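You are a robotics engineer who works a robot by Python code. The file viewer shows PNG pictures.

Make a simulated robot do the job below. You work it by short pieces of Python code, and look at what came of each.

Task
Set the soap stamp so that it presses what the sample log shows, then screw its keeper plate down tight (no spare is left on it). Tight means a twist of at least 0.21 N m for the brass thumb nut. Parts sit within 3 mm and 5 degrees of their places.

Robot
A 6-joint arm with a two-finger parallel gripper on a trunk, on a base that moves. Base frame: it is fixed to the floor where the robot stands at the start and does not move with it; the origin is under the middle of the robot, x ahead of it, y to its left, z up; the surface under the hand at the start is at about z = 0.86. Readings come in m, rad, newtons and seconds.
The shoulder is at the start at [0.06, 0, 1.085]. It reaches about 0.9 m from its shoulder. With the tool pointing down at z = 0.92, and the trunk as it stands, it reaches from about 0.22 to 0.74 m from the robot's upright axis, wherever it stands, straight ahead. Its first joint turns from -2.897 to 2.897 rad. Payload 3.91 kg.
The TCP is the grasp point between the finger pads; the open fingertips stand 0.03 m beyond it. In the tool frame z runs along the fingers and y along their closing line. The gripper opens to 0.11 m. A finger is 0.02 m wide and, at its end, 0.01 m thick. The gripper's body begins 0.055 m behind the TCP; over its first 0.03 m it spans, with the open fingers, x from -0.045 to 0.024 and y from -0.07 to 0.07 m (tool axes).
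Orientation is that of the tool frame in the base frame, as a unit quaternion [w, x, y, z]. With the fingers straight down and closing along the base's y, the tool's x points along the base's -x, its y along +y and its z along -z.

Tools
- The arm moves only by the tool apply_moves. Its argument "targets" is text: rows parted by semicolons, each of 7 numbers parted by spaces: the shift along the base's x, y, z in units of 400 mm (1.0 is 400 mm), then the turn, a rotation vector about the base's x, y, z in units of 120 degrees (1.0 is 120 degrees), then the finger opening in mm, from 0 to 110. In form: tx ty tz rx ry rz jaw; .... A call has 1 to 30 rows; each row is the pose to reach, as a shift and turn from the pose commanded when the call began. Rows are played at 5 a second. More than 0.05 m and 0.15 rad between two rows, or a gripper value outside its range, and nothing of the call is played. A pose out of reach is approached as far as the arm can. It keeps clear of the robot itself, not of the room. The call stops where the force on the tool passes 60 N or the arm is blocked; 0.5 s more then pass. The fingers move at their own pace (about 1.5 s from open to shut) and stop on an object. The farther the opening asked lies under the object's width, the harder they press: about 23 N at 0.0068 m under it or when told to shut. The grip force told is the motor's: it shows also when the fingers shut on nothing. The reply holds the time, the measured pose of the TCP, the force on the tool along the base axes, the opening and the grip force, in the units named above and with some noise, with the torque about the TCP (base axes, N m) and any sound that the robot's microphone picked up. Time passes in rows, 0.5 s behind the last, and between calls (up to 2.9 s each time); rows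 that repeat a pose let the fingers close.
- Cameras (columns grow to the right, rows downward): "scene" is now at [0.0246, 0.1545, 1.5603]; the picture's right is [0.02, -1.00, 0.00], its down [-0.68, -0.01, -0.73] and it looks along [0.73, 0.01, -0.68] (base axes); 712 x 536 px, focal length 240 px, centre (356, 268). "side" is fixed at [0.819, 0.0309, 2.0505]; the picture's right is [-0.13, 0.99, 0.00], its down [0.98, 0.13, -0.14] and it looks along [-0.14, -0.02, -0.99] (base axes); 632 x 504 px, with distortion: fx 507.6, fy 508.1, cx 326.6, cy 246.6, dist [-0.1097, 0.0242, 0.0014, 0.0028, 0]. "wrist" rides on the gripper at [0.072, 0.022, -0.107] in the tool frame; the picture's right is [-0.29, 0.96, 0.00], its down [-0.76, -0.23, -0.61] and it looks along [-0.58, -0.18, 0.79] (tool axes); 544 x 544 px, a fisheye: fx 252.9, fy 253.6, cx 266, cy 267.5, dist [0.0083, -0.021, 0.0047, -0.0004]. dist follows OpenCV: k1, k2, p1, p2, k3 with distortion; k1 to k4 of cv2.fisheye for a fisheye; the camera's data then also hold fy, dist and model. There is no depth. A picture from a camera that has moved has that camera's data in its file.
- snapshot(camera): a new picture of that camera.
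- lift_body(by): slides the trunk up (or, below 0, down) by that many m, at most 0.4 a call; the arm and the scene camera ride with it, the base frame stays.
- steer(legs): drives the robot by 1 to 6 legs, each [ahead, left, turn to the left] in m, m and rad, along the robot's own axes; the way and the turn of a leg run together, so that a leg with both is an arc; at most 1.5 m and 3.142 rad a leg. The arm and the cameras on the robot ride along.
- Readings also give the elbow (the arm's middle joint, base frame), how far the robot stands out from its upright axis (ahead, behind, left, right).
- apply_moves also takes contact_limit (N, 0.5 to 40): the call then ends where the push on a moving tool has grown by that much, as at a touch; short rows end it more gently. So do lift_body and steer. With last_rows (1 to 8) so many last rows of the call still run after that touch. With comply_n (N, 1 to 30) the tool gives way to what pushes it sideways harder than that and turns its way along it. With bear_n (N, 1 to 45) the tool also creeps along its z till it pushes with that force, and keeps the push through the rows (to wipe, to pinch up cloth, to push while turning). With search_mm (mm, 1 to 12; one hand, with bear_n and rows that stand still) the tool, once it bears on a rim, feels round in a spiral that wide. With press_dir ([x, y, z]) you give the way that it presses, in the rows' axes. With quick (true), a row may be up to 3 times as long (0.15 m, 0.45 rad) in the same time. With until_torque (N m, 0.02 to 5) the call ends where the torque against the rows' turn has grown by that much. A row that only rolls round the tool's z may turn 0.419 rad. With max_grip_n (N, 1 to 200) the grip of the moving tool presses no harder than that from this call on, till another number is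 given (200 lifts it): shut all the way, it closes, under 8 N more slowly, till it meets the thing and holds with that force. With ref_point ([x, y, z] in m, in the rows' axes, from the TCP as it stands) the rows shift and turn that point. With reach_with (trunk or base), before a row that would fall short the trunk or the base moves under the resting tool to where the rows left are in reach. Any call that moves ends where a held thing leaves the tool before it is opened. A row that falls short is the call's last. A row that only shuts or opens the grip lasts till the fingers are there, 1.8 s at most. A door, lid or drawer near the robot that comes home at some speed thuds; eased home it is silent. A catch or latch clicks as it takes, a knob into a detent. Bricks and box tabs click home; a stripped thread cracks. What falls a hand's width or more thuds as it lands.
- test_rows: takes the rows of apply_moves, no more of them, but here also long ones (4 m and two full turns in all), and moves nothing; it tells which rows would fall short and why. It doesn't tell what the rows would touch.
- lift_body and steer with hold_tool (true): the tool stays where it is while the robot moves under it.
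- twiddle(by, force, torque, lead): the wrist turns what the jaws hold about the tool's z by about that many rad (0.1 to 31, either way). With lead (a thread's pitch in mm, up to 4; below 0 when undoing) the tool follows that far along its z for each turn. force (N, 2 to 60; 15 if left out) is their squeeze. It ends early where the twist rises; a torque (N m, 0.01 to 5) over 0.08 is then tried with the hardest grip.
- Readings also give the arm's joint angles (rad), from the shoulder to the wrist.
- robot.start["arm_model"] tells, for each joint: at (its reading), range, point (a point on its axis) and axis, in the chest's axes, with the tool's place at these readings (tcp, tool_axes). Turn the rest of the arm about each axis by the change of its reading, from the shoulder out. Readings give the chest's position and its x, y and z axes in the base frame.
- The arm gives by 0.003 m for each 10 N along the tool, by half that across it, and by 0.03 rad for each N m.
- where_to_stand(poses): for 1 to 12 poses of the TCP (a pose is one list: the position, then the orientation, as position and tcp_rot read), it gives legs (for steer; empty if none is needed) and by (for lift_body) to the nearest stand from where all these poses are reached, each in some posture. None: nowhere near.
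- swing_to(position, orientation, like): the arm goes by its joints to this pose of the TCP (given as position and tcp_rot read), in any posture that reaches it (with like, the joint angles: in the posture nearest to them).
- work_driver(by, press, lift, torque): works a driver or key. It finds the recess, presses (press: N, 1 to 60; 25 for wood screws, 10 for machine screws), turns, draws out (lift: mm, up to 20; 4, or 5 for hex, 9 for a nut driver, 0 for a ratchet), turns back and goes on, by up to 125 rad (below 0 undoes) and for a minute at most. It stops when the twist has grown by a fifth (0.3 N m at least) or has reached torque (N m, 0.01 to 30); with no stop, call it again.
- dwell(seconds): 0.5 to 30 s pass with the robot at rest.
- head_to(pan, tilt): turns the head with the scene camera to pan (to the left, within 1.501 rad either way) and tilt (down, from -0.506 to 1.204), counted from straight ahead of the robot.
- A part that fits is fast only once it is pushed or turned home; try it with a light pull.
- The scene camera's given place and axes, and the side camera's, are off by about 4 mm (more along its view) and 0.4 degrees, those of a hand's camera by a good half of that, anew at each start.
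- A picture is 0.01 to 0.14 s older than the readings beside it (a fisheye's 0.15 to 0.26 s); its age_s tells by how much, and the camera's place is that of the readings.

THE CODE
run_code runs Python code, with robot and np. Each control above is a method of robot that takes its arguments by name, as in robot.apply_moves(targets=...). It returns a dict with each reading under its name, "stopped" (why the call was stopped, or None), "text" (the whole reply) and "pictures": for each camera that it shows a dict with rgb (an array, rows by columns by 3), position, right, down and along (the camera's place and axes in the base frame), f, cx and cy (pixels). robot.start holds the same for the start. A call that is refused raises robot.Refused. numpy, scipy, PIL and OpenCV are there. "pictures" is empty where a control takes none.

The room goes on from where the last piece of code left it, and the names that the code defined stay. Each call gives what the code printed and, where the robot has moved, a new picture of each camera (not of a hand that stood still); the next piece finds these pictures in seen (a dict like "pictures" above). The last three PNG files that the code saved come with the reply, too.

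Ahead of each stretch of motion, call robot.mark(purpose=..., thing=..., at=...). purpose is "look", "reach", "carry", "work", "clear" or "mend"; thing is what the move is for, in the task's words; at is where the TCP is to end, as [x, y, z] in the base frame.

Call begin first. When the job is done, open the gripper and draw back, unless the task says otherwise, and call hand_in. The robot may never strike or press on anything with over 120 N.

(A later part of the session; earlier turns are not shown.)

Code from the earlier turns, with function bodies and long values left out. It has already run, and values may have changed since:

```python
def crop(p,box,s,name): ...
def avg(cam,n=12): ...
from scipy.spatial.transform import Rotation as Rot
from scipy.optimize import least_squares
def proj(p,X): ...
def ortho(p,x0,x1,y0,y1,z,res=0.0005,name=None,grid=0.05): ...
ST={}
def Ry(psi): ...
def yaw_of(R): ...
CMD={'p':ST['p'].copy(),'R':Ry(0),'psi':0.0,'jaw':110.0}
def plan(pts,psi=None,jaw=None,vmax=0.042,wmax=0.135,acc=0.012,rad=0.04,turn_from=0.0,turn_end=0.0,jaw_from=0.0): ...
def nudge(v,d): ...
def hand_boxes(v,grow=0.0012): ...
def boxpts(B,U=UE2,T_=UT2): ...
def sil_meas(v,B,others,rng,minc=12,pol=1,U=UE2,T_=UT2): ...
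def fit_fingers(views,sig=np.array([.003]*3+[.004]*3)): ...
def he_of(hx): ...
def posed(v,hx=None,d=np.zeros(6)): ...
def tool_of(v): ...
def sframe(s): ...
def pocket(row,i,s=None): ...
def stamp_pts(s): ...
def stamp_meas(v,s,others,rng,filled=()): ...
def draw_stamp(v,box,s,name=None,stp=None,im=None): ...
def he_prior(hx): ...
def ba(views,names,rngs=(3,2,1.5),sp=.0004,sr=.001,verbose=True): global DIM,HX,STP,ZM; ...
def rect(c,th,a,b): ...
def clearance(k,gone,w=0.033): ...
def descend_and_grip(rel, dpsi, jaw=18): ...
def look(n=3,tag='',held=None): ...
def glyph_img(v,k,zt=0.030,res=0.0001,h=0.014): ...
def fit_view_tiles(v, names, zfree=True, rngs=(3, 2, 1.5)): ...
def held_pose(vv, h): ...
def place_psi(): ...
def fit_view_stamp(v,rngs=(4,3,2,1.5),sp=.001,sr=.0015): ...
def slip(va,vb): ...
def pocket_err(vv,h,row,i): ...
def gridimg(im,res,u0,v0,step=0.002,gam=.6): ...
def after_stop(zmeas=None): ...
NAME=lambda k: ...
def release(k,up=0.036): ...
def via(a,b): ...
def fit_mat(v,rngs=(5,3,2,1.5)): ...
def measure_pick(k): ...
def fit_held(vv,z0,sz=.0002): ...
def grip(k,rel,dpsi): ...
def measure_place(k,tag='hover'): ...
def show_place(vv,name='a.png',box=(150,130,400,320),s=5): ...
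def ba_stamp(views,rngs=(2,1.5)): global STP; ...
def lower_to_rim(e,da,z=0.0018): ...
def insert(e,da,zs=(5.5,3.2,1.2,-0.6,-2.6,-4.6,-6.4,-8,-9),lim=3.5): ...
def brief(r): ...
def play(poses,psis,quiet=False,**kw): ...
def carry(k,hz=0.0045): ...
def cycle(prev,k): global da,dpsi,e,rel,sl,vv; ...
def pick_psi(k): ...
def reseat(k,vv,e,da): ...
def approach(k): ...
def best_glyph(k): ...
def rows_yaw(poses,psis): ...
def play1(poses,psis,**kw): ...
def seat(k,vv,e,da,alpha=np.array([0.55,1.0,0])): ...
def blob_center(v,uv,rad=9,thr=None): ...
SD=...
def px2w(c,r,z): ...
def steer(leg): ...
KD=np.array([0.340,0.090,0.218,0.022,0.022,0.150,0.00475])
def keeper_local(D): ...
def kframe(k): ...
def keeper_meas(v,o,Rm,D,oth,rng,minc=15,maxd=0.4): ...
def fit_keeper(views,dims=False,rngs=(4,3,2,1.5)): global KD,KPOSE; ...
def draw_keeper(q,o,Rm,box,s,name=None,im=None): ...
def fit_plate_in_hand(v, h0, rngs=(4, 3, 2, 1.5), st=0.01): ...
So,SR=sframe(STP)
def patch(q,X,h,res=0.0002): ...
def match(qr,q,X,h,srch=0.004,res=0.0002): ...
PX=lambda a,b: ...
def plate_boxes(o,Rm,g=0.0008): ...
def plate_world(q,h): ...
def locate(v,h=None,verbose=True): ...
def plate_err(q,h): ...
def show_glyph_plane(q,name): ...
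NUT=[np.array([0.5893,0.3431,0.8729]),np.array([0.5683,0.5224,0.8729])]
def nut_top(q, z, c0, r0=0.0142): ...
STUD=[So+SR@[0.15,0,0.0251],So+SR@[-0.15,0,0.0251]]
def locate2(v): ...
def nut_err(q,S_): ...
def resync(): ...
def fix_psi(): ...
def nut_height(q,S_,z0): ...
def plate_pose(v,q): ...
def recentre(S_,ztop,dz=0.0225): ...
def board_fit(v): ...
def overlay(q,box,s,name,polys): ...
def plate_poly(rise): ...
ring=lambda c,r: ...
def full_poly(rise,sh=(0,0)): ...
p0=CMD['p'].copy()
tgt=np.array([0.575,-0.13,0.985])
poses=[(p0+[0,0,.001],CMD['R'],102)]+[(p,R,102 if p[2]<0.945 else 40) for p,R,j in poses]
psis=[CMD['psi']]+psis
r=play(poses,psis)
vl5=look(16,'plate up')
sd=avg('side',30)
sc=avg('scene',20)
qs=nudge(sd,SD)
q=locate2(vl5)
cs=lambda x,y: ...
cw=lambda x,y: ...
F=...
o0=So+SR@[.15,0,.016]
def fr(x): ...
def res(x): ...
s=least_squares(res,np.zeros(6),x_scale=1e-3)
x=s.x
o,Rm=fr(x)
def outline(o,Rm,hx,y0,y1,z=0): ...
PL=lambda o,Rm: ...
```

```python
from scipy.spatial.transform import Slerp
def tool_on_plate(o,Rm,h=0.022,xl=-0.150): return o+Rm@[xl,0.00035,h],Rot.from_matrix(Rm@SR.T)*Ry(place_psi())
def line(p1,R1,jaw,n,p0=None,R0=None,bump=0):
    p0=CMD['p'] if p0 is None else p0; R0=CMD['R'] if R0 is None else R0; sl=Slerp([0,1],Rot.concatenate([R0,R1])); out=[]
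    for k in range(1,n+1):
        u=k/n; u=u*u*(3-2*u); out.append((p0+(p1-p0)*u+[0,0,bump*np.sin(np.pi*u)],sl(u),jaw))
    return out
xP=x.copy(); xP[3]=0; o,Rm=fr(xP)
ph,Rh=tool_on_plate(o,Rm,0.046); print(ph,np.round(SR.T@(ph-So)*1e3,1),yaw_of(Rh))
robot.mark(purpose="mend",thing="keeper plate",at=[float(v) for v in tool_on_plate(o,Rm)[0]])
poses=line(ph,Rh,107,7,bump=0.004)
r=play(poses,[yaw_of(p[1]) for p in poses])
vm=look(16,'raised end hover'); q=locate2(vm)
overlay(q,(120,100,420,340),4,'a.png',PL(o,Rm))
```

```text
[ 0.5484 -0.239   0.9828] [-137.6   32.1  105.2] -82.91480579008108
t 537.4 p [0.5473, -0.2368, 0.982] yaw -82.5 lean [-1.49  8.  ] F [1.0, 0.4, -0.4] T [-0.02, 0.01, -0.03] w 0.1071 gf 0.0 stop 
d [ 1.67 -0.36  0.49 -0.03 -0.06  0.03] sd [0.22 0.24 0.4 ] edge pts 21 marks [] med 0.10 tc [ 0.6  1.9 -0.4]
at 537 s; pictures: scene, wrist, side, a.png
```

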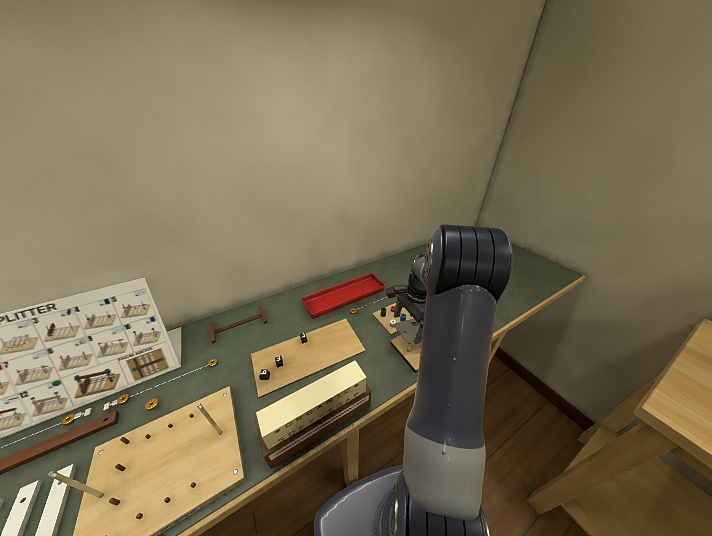

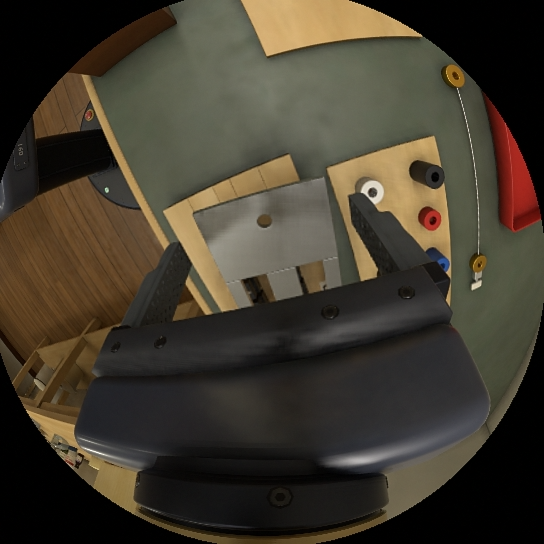

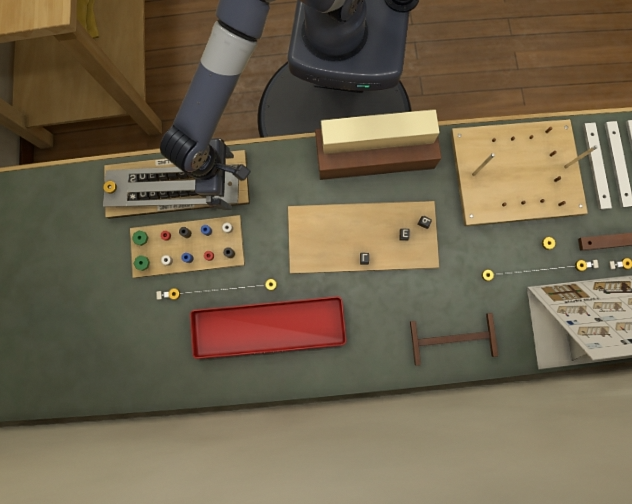

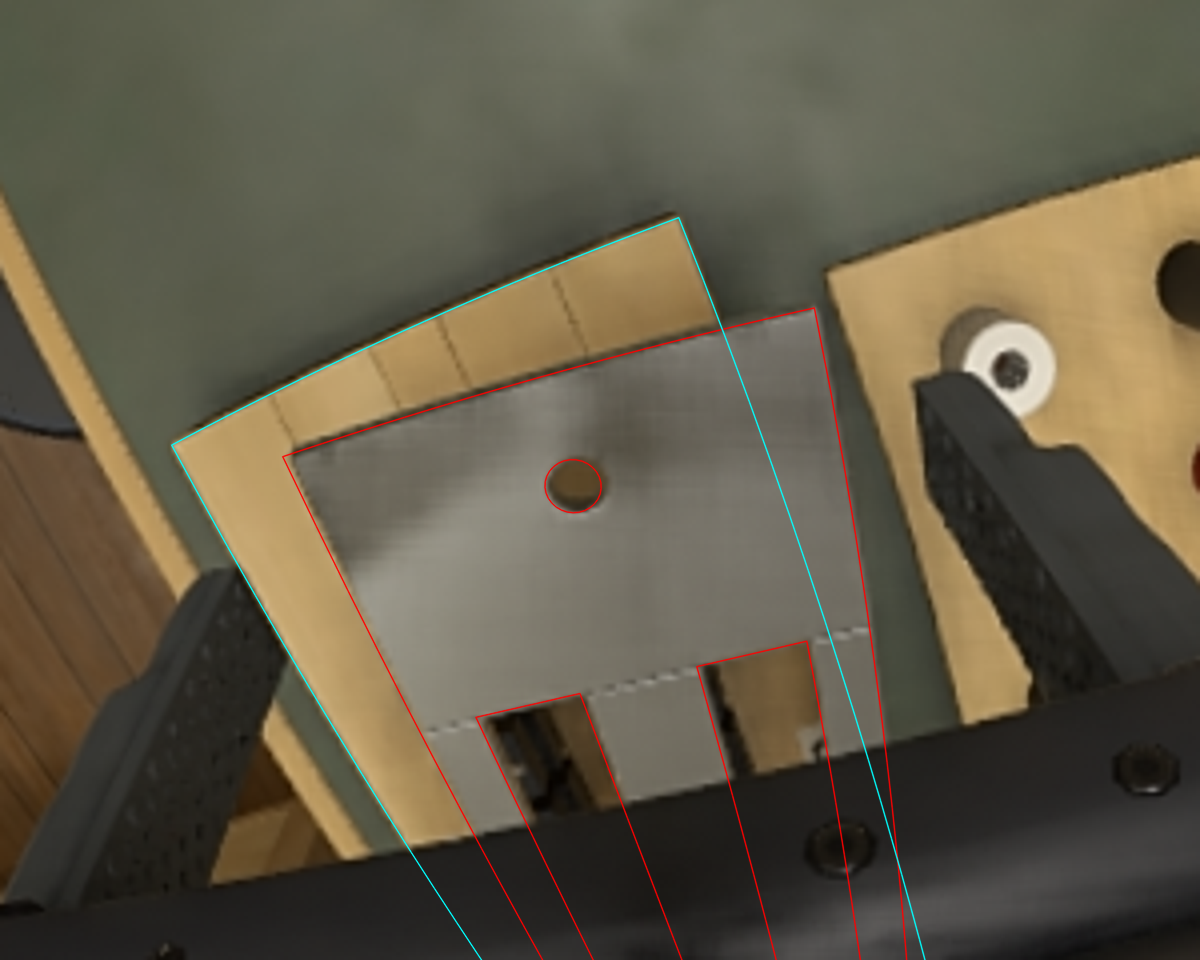

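```python
def plate_fit(q,o,Rm,sig=(.002,.002,.003,.02,.01,.01),rngs=(3,2,1.5),ref=(-.15,0,0),extra=None):
    c=o+Rm@ref; x=np.zeros(6)
    def f(x):
        R2=Rm@Rot.from_rotvec(x[3:]).as_matrix(); return c+Rm@x[:3]-R2@ref,R2
    P0=keeper_local(KD)[0]; hb=hand_boxes(q)
    for rng in rngs:
        m1=keeper_meas(q,*f(x),KD,hb,rng,maxd=2,minc=10)
        s=least_squares(lambda x:np.r_[((proj(q,f(x)[0]+P0[m1[0]]@f(x)[1].T)-m1[1])*m1[2]).sum(1)*m1[3]/.4,x/np.array(sig),[] if extra is None else extra(*f(x))],x,loss='soft_l1',x_scale=1e-3); x=s.x
    o,Rm=f(x); print('plate: holes',[np.round(SR.T@(o+Rm@[sg*.15,0,0]-So)*1e3,1) for sg in(-1,1)],'rot',np.round(Rot.from_matrix(SR.T@Rm).as_rotvec(degrees=True),2),'n',len(m1[0]),'hole in tool',np.round(q['TR'].T@(o+Rm@[-.15,0,0]-q['TP'])*1e3,2))
    return o,Rm
pin=lambda o,Rm:(SR.T@(o+Rm@[.15,0,0]-So)-[.15,0,.0145])/[.0007,.0007,.0015]
o,Rm=plate_fit(q,o,Rm,extra=pin)
pg,Rg=tool_on_plate(o,Rm,0.022); pg=pg-(q['TP']-CMD['p'])*0.6
Rg=CMD['R']
poses=line(pg,Rg,107,5)
r=play(poses,[CMD['psi']]*5,contact_limit=6)
vm2=look(12,'raised end open'); q=locate2(vm2); o,Rm=plate_fit(q,o,Rm,extra=pin)
overlay(q,(120,100,420,340),4,'a.png',PL(o,Rm))
```

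```text
plate: holes [array([-144.5,   32.9,   59.7]), array([150.5,  -0.2,  15.8])] rot [-1.38  8.52 -6.24] n 67 hole in tool [-1.35 -0.39 45.32]
t 538.8 p [0.5483, -0.2358, 0.9595] yaw -83.0 lean [-1.47  8.17] F [-0.1, -0.7, 0.5] T [0.02, 0.0, 0.0] w 0.1071 gf 0.1 stop 
d [ 1.15  0.1   0.76  0.02 -0.01 -0.05] sd [0.2  0.21 0.39] edge pts 18 marks [] med 0.09 tc [0.8 0.7 0.9]
plate: holes [array([-144.5,   32.6,   61. ]), array([150.1,  -0.3,  14.5])] rot [-0.9   8.98 -6.26] n 34 hole in tool [ 0.5  -1.52 21.91]
at 539 s; pictures: scene, wrist, side, a.png
```

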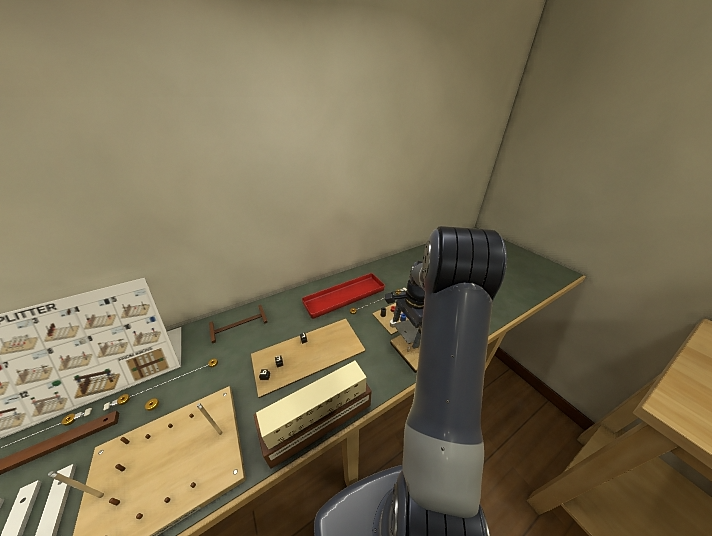

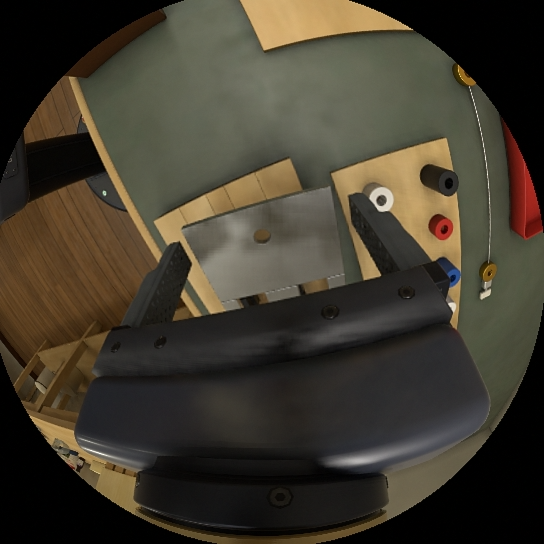

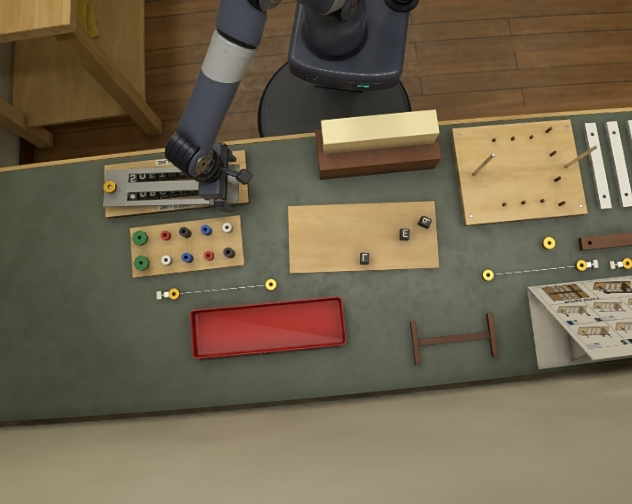

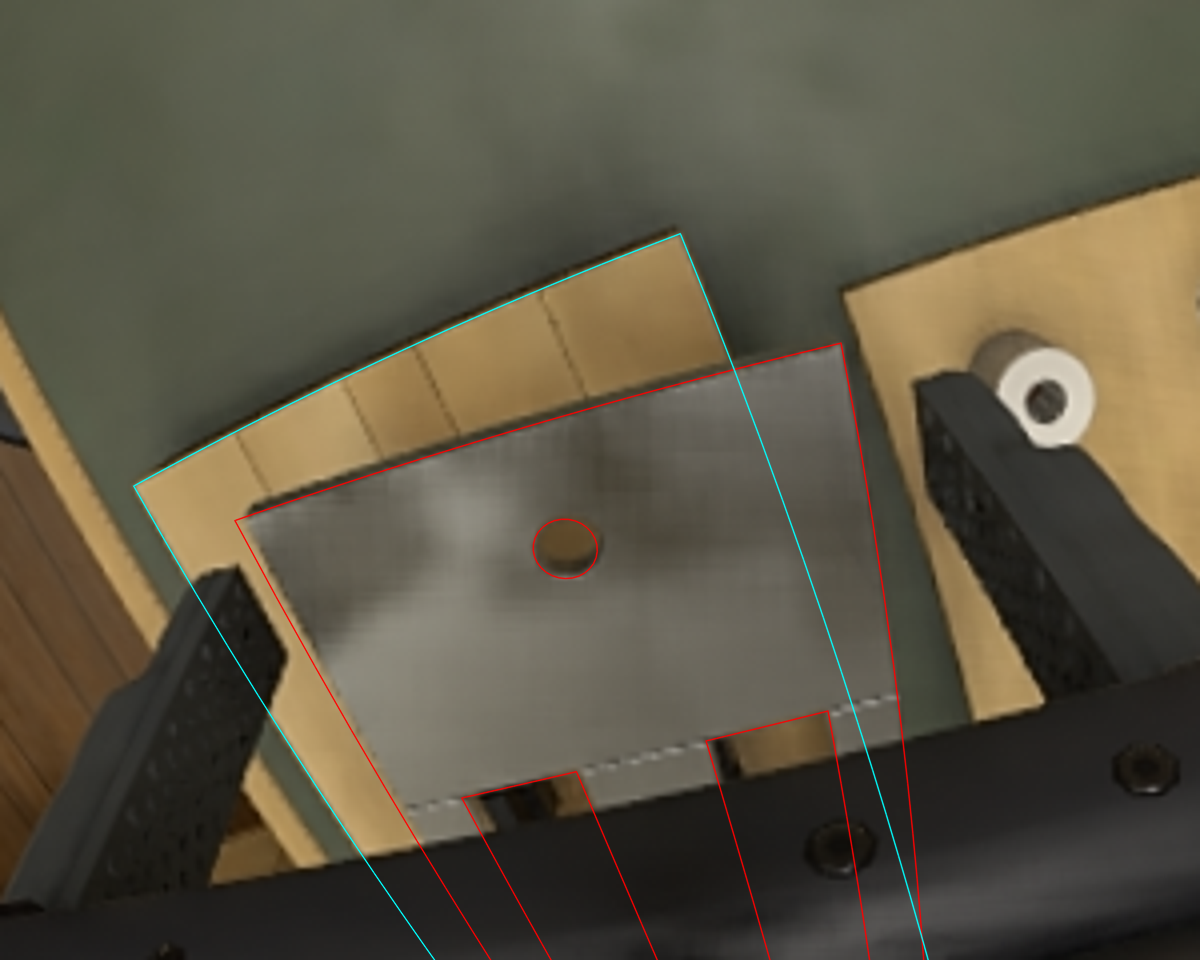

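```python
pc=CMD['p']+q['TR']@[0,-0.0006,0]
r=play([(pc,CMD['R'],96),(pc,CMD['R'],84)],[CMD['psi']]*2)
vm3=look(12,'raised end gripped'); q=locate2(vm3); o,Rm=plate_fit(q,o,Rm,extra=pin)
assert 0.086<ST['w']<0.092
piv=So+SR@[.15,0,.0135]
def arc(Rtot,n,jaw,shift=np.zeros(3),ease=True):
    out=[]; rv=Rtot.as_rotvec()
    for k in range(1,n+1):
        u=k/n; u=u*u*(3-2*u) if ease else u; Rk=Rot.from_rotvec(rv*u); out.append((piv+Rk.apply(CMD['p']-piv)+shift*u,Rk*CMD['R'],jaw))
    return out
hl=SR.T@(o+Rm@[-.15,0,0]-piv); yawc=np.arctan2(hl[1],-hl[0]); print('yaw back',np.degrees(yawc))
up=arc(Rot.from_rotvec(Rm[:,1]*np.radians(0.45)),2,84); 
r=play(up,[CMD['psi']]*2,contact_limit=8)
if not r['stopped']:
    poses=arc(Rot.from_rotvec([0,0,yawc]),10,84)
    robot.mark(purpose="mend",thing="keeper plate",at=[float(v) for v in poses[-1][0]])
    r=play(poses,[yaw_of(p[1]) for p in poses],contact_limit=7)
    Rz=Rot.from_rotvec([0,0,yawc])*Rot.from_rotvec(Rm[:,1]*np.radians(0.45)); o=piv+Rz.apply(o-piv); Rm=Rz.as_matrix()@Rm
vm4=look(12,'swung back'); q=locate2(vm4); o,Rm=plate_fit(q,o,Rm,extra=pin)
overlay(q,(120,100,420,340),4,'a.png',PL(o,Rm))
sd=avg('side',20); crop(sd,(90,135,280,230),7,'b.png')
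```

```text
t 539.9 p [0.5478, -0.2359, 0.9591] yaw -83.0 lean [-1.63  8.16] F [-1.8, 1.3, 0.9] T [0.01, -0.03, -0.02] w 0.09 gf 18.4 stop 
d [ 1.04  0.73 -0.05  0.04 -0.07 -0.08] sd [0.19 0.21 0.39] edge pts 17 marks [] med 0.05 tc [ 0.7  1.3 -0.3]
plate: holes [array([-144.5,   32.9,   60. ]), array([150.1,   0.1,  14. ])] rot [-1.35  8.9  -6.2 ] n 32 hole in tool [ 0.   -0.64 21.61]
yaw back 6.373324664411454
t 540.7 p [0.5478, -0.2368, 0.9599] yaw -82.7 lean [-1.61  8.88] F [-0.1, 2.5, -0.4] T [-0.03, 0.03, -0.04] w 0.09 gf 18.3 stop 
t 542.9 p [0.5175, -0.2421, 0.9595] yaw -76.6 lean [-2.19  8.29] F [-0.1, -0.8, -1.9] T [-0.05, -0.11, 0.0] w 0.09 gf 19.1 stop 
d [ 1.33  1.09  0.6   0.09 -0.11 -0.44] sd [0.18 0.22 0.38] edge pts 17 marks [] med 0.33 tc [ 2.5  1.7 -1.6]
plate: holes [array([-145. ,    1.5,   61. ]), array([151.2,  -0. ,  13.5])] rot [-1.86  9.11 -0.16] n 24 hole in tool [-0.75 -1.25 21.55]
at 543 s; pictures: scene, wrist, side, a.png, b.png
```

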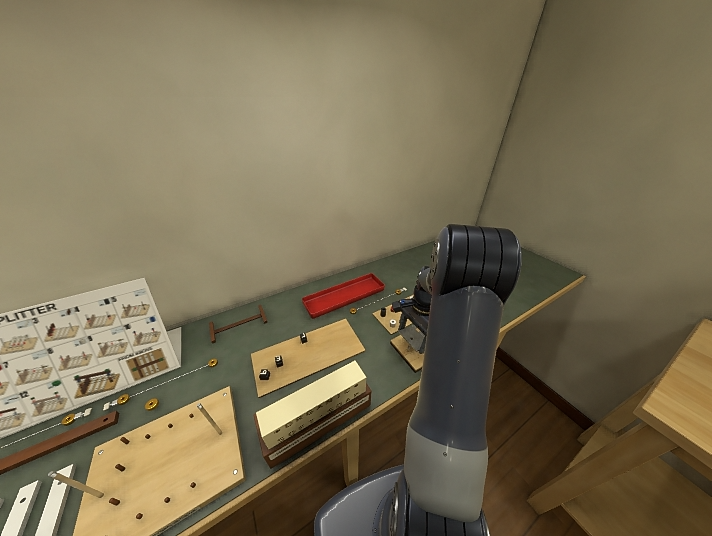

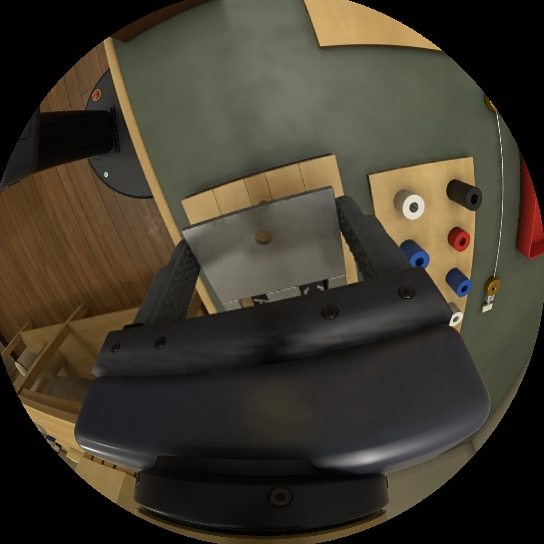

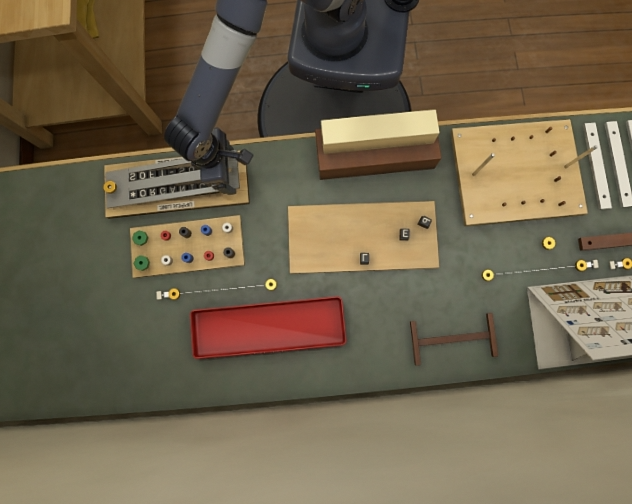

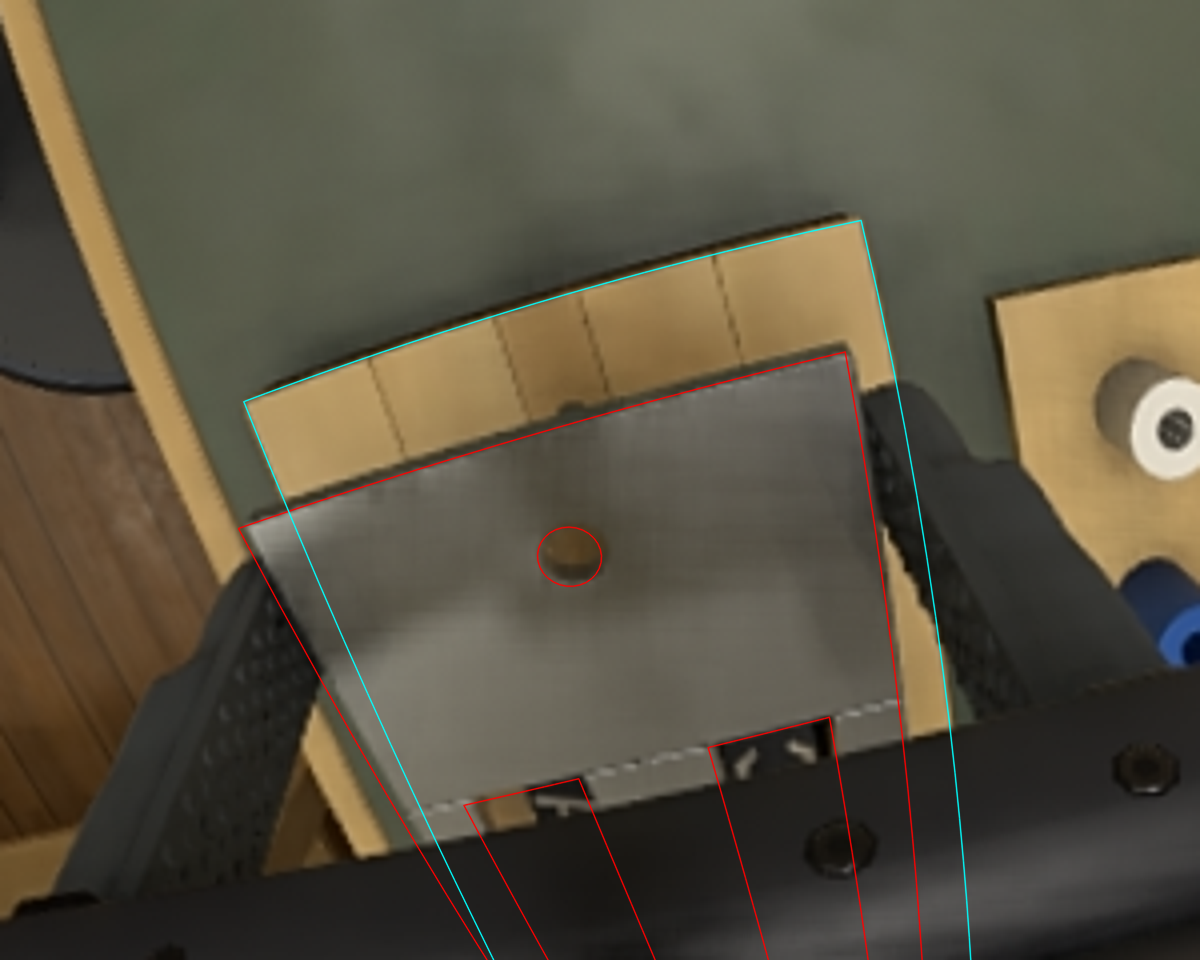

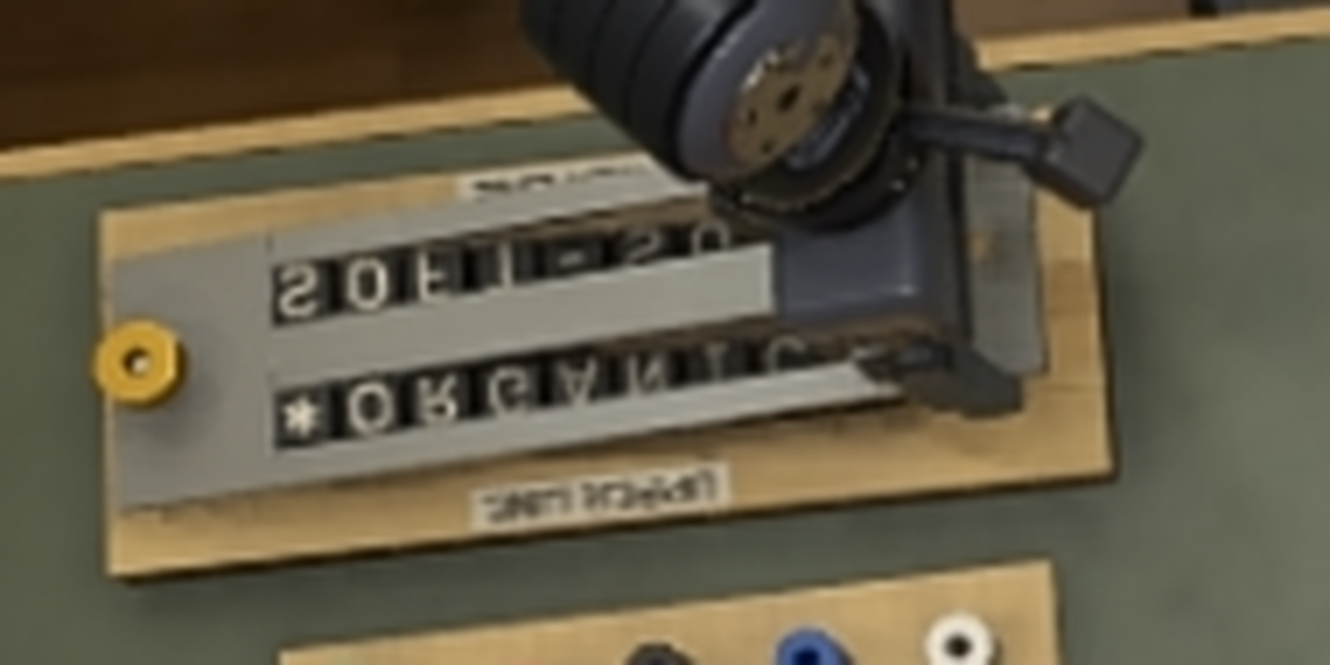

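```python
HT=np.array([0.0,-0.0005,0.0216])
def hole_now(q): return SR.T@(q['TP']+q['TR']@HT-So)
h=hole_now(q); print('hole now',np.round(h*1e3,1))
def lower_to(h,h1,dp,n,jaw=84):
    out=[]; c0=CMD['p']+CMD['R'].apply(HT)
    for k in range(1,n+1):
        u=k/n; u=.5*u+.5*u*u*(3-2*u); z=h[2]+(h1[2]-h[2])*u
        xa=lambda z:.15-np.sqrt(.3**2-(z-.0125)**2)
        xx=xa(z)+(h[0]-xa(h[2]))*(1-u)+(h1[0]-xa(h1[2]))*u; yy=h[1]+(h1[1]-h[1])*min(1,2*u)
        Rk=Rot.from_rotvec(SR[:,1]*np.radians(dp)*u)*CMD['R']; out.append((c0+SR@([xx,yy,z]-h)-Rk.apply(HT),Rk,jaw))
    return out
poses=lower_to(h,np.array([-.1494,0,.031]),-5.4,8)
robot.mark(purpose="mend",thing="keeper plate",at=[float(v) for v in poses[-1][0]])
r=play(poses,[yaw_of(p[1]) for p in poses],contact_limit=7)
vm5=look(16,'hole over stud'); q=locate2(vm5); h=hole_now(q); print('hole now',np.round(h*1e3,1))
Rm=q['TR']@Ry(place_psi()).as_matrix().T@SR; o=q['TP']+q['TR']@HT+Rm@[.15,0,0]
o,Rm=plate_fit(q,o,Rm)
overlay(q,(233,205,293,265),16,'a.png',PL(o,Rm)+[(ring(STUD[1],.003),(0,0,255))])
crop(vm5,(233,205,293,265),16,'c.png')
sd=avg('side',20); crop(sd,(90,135,280,230),7,'b.png')
```

```text
hole now [-145.8    2.3   61.1]
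t 544.9 p [0.5133, -0.2366, 0.9319] yaw -76.3 lean [-1.1   3.05] F [1.0, -0.5, -1.8] T [-0.05, -0.08, -0.04] w 0.09 gf 18.1 stop 
d [ 0.85  1.07  0.42  0.08 -0.07 -0.1 ] sd [0.14 0.18 0.25] edge pts 19 marks [] med 0.08 tc [1.3 2.3 0.5]
hole now [-150.2   -1.    33.1]
plate: holes [array([-150.1,   -0.7,   33.9]), array([149.4,  -4.7,  17.5])] rot [-3.91  3.16 -0.65] n 36 hole in tool [-0.05 -0.19 20.79]
at 545 s; pictures: scene, wrist, side, a.png, c.png, b.png
```

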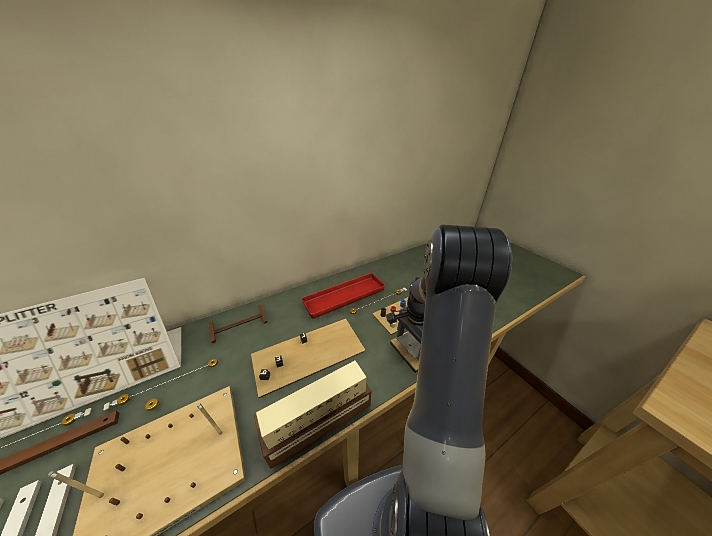

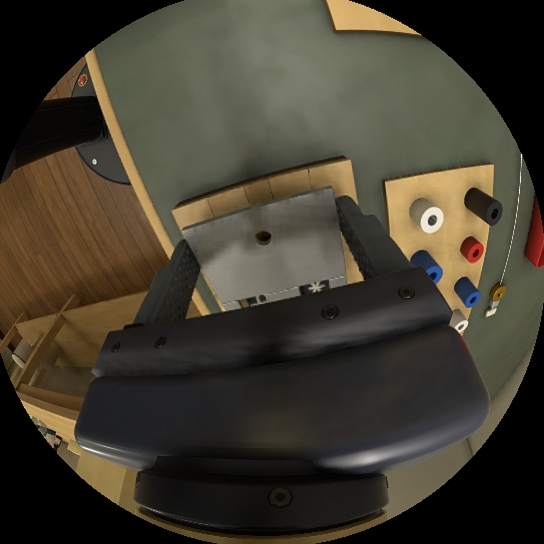

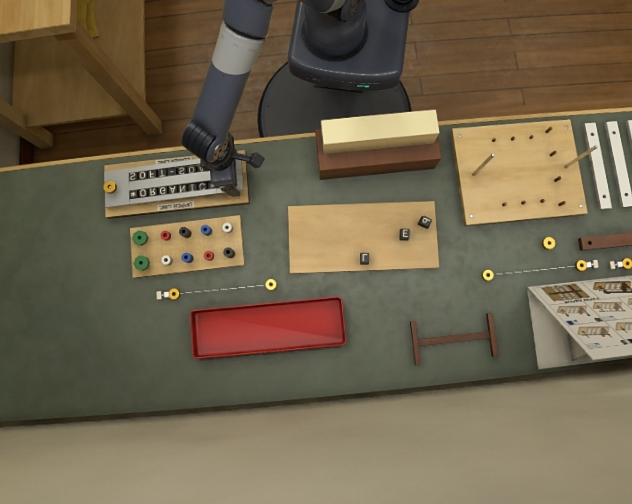

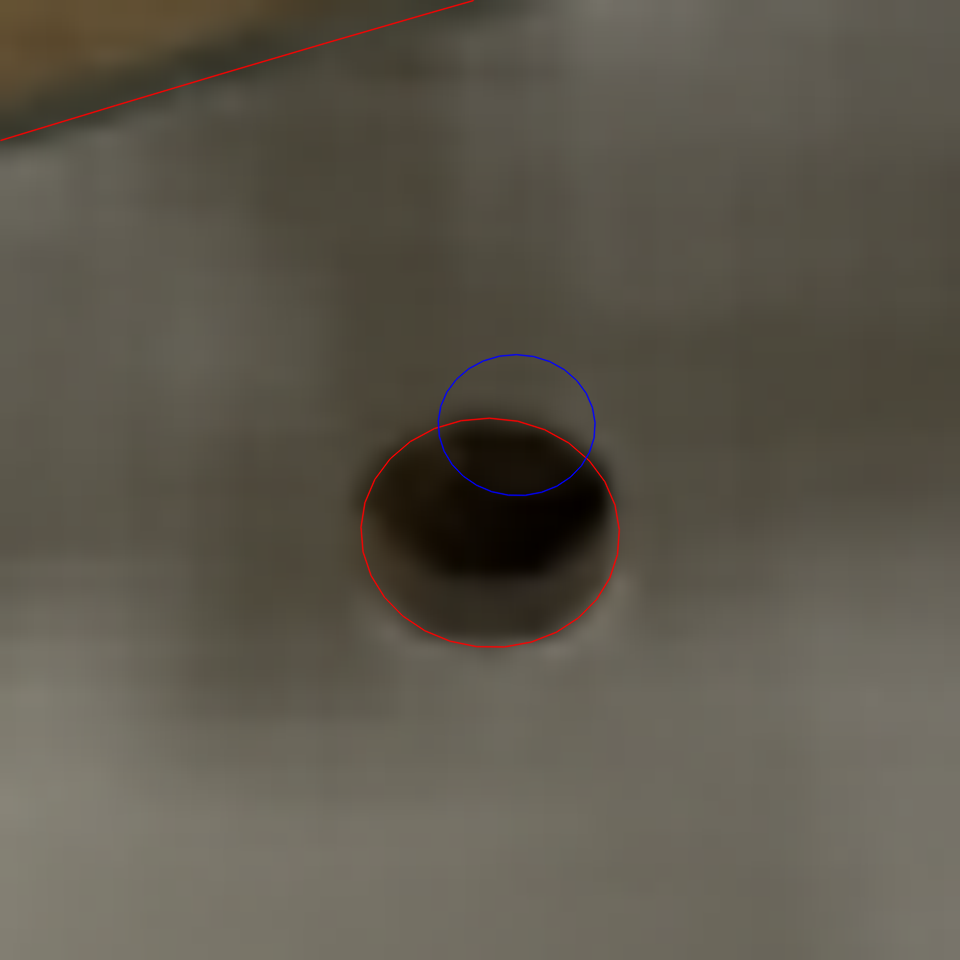

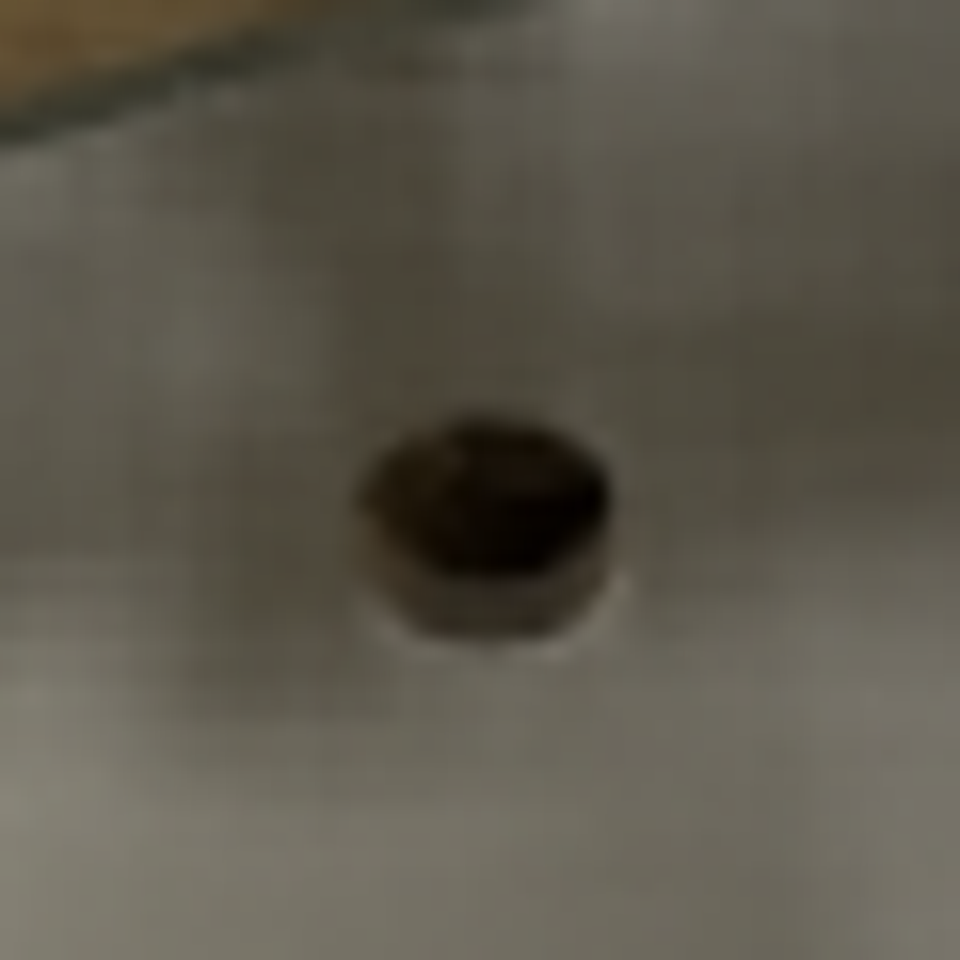

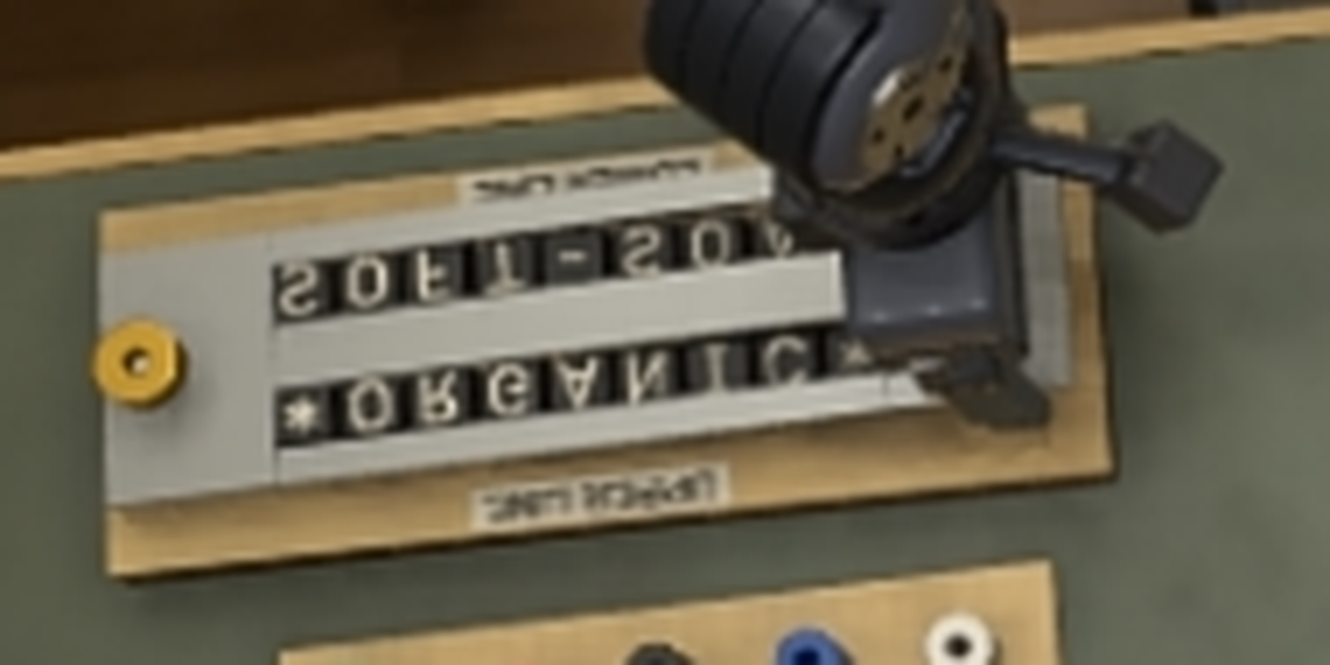

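```python
h=np.array([-.1501,-.0008,.0334])
c0=CMD['p']+CMD['R'].apply(HT); Rl=Ry(place_psi()); sl=Slerp([0,1],Rot.concatenate([CMD['R'],Rl])); poses=[]
for z,u in((.0315,.1),(.029,.24),(.0262,.39),(.0234,.54),(.0206,.69),(.018,.83),(.0156,.95),(.0138,1)):
    Rk=sl(u); poses.append((c0+SR@(np.array([-.1499,.0002,z])-h)-Rk.apply(HT),Rk,84))
robot.mark(purpose="mend",thing="keeper plate",at=[float(v) for v in poses[-1][0]])
r=play(poses,[yaw_of(p[1]) for p in poses],contact_limit=7)
vm6=look(16,'plate down again'); q=locate2(vm6); h=hole_now(q); print('hole now',np.round(h*1e3,1))
o,Rm=plate_pose(vm6,q)
crop(vm6,(233,205,293,265),16,'a.png')
sd=avg('side',20); crop(sd,(90,135,280,230),7,'b.png')
```

```text
t 546.9 p [0.5128, -0.2356, 0.9189] yaw -76.5 lean [-0.17  0.71] F [0.6, 1.9, -2.0] T [0.05, -0.09, -0.11] w 0.09 gf 18.2 stop stopped in row 7: the force on the tool changed by as much as was aske
d [ 1.56  0.56  0.43 -0.04 -0.09 -0.21] sd [0.13 0.18 0.23] edge pts 16 marks [] med 0.18 tc [1.  1.4 7. ]
hole now [-149.7   -0.6   20. ]
plate holes [array([-148.3,   -0.8,   18.7]), array([151.7,  -0.5,  15.3])] 28
at 547 s; pictures: scene, wrist, side, a.png, b.png
```

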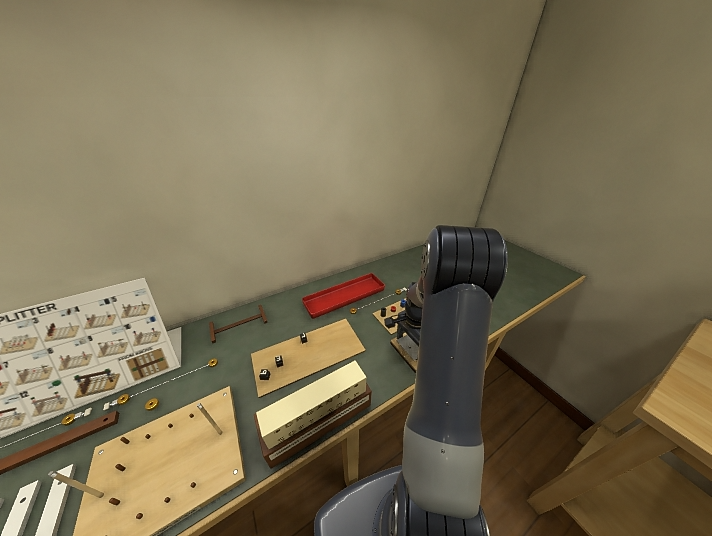

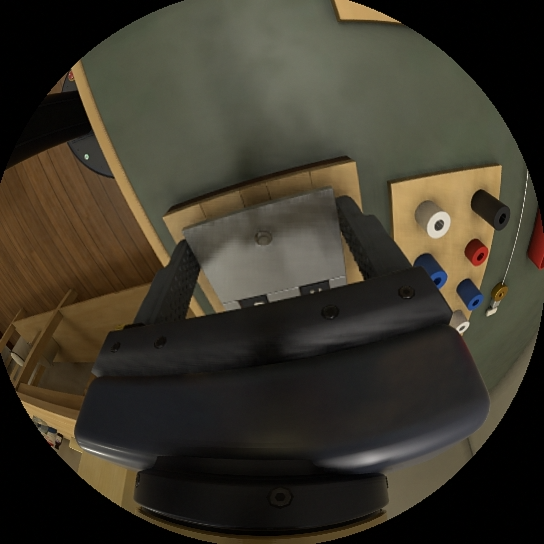

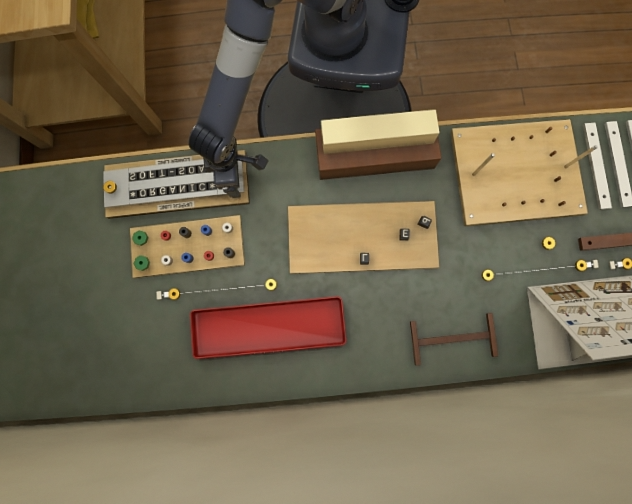

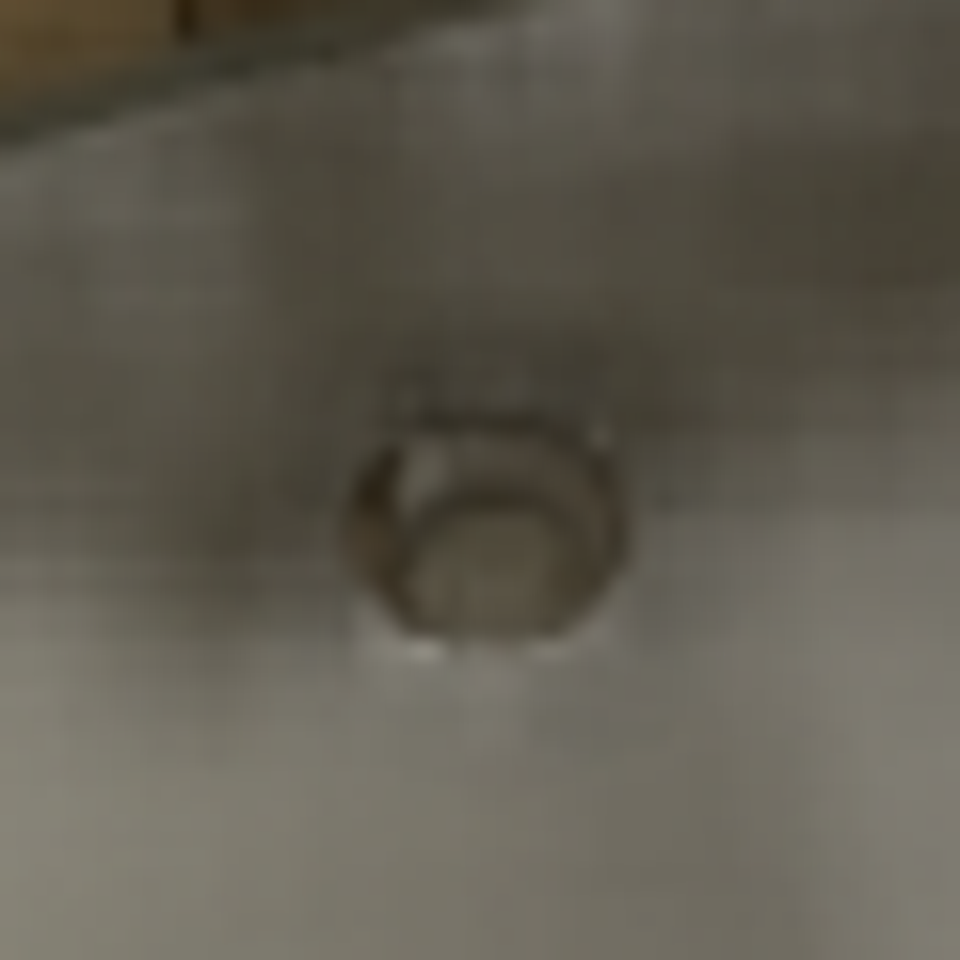

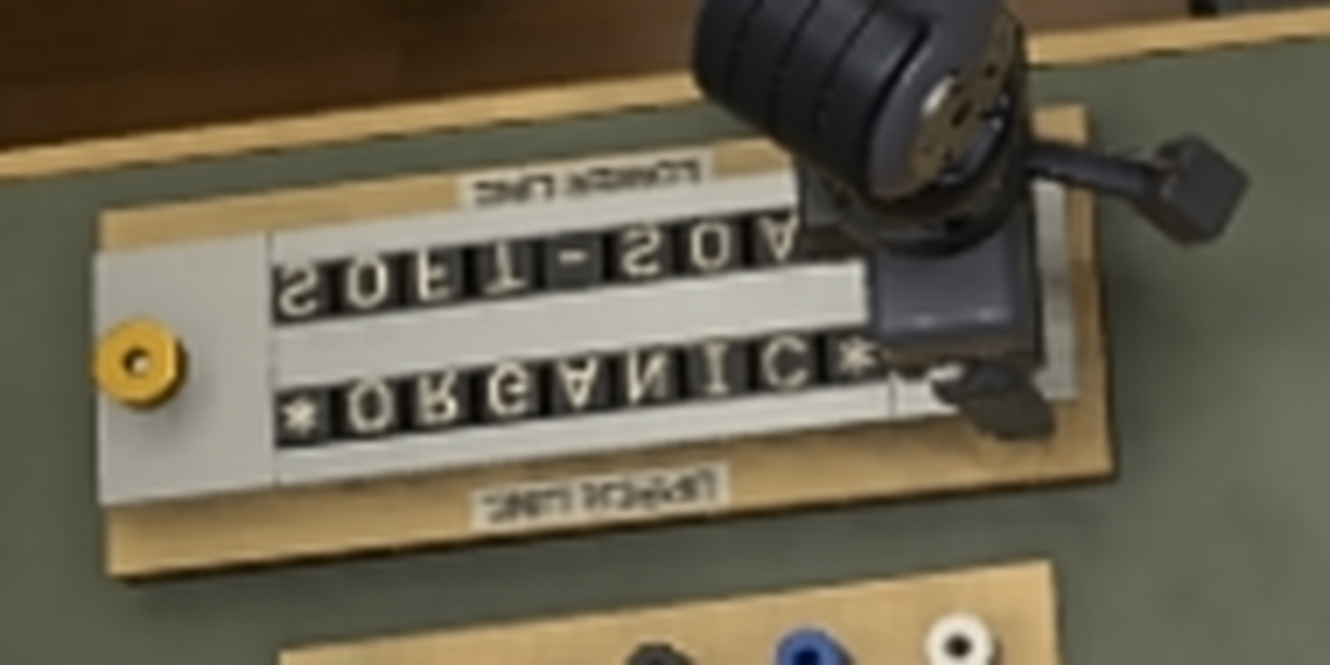

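```python
print(r['text'].splitlines()[-1])
CMD.update(p=ST['p'].copy(),R=ST['R'],psi=yaw_of(ST['R']),jaw=84)
c0=CMD['p']+CMD['R'].apply(HT); sl=Slerp([0,1],Rot.concatenate([CMD['R'],Rl])); poses=[]
for d,u in(([-.0006,.0004,0],.2),([-.0011,.0007,-.0003],.4),([-.0011,.0007,-.0016],.6),([-.0011,.0007,-.003],.8),([-.0011,.0007,-.0044],1),([-.0011,.0007,-.0058],1)):
    Rk=sl(u); poses.append((c0+SR@d-Rk.apply(HT),Rk,84))
r=play(poses,[yaw_of(p[1]) for p in poses],contact_limit=8)
vm7=look(16,'plate down again 2'); q=locate2(vm7); h=hole_now(q); print('hole now',np.round(h*1e3,1))
o,Rm=plate_pose(vm7,q)
crop(vm7,(233,205,293,265),16,'a.png')
```

```text
stopped in row 7: the force on the tool changed by as much as was asked; the commanded pose now lies on the row's line, as far along as the tool got
t 548.5 p [0.5145, -0.2339, 0.9148] yaw -76.6 lean [ 0.45 -0.36] F [-0.7, -0.4, 2.7] T [-0.07, -0.09, -0.03] w 0.09 gf 18.0 stop 
d [ 0.31  0.52  0.37  0.04 -0.04 -0.07] sd [0.13 0.17 0.23] edge pts 16 marks [] med 0.10 tc [1.6 0.7 2.1]
hole now [-150.8    0.4   15.9]
plate holes [array([-149.5,    0.1,   14.8]), array([150.5,   0.1,  14.9])] 22
at 548 s; pictures: scene, wrist, side, a.png
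```

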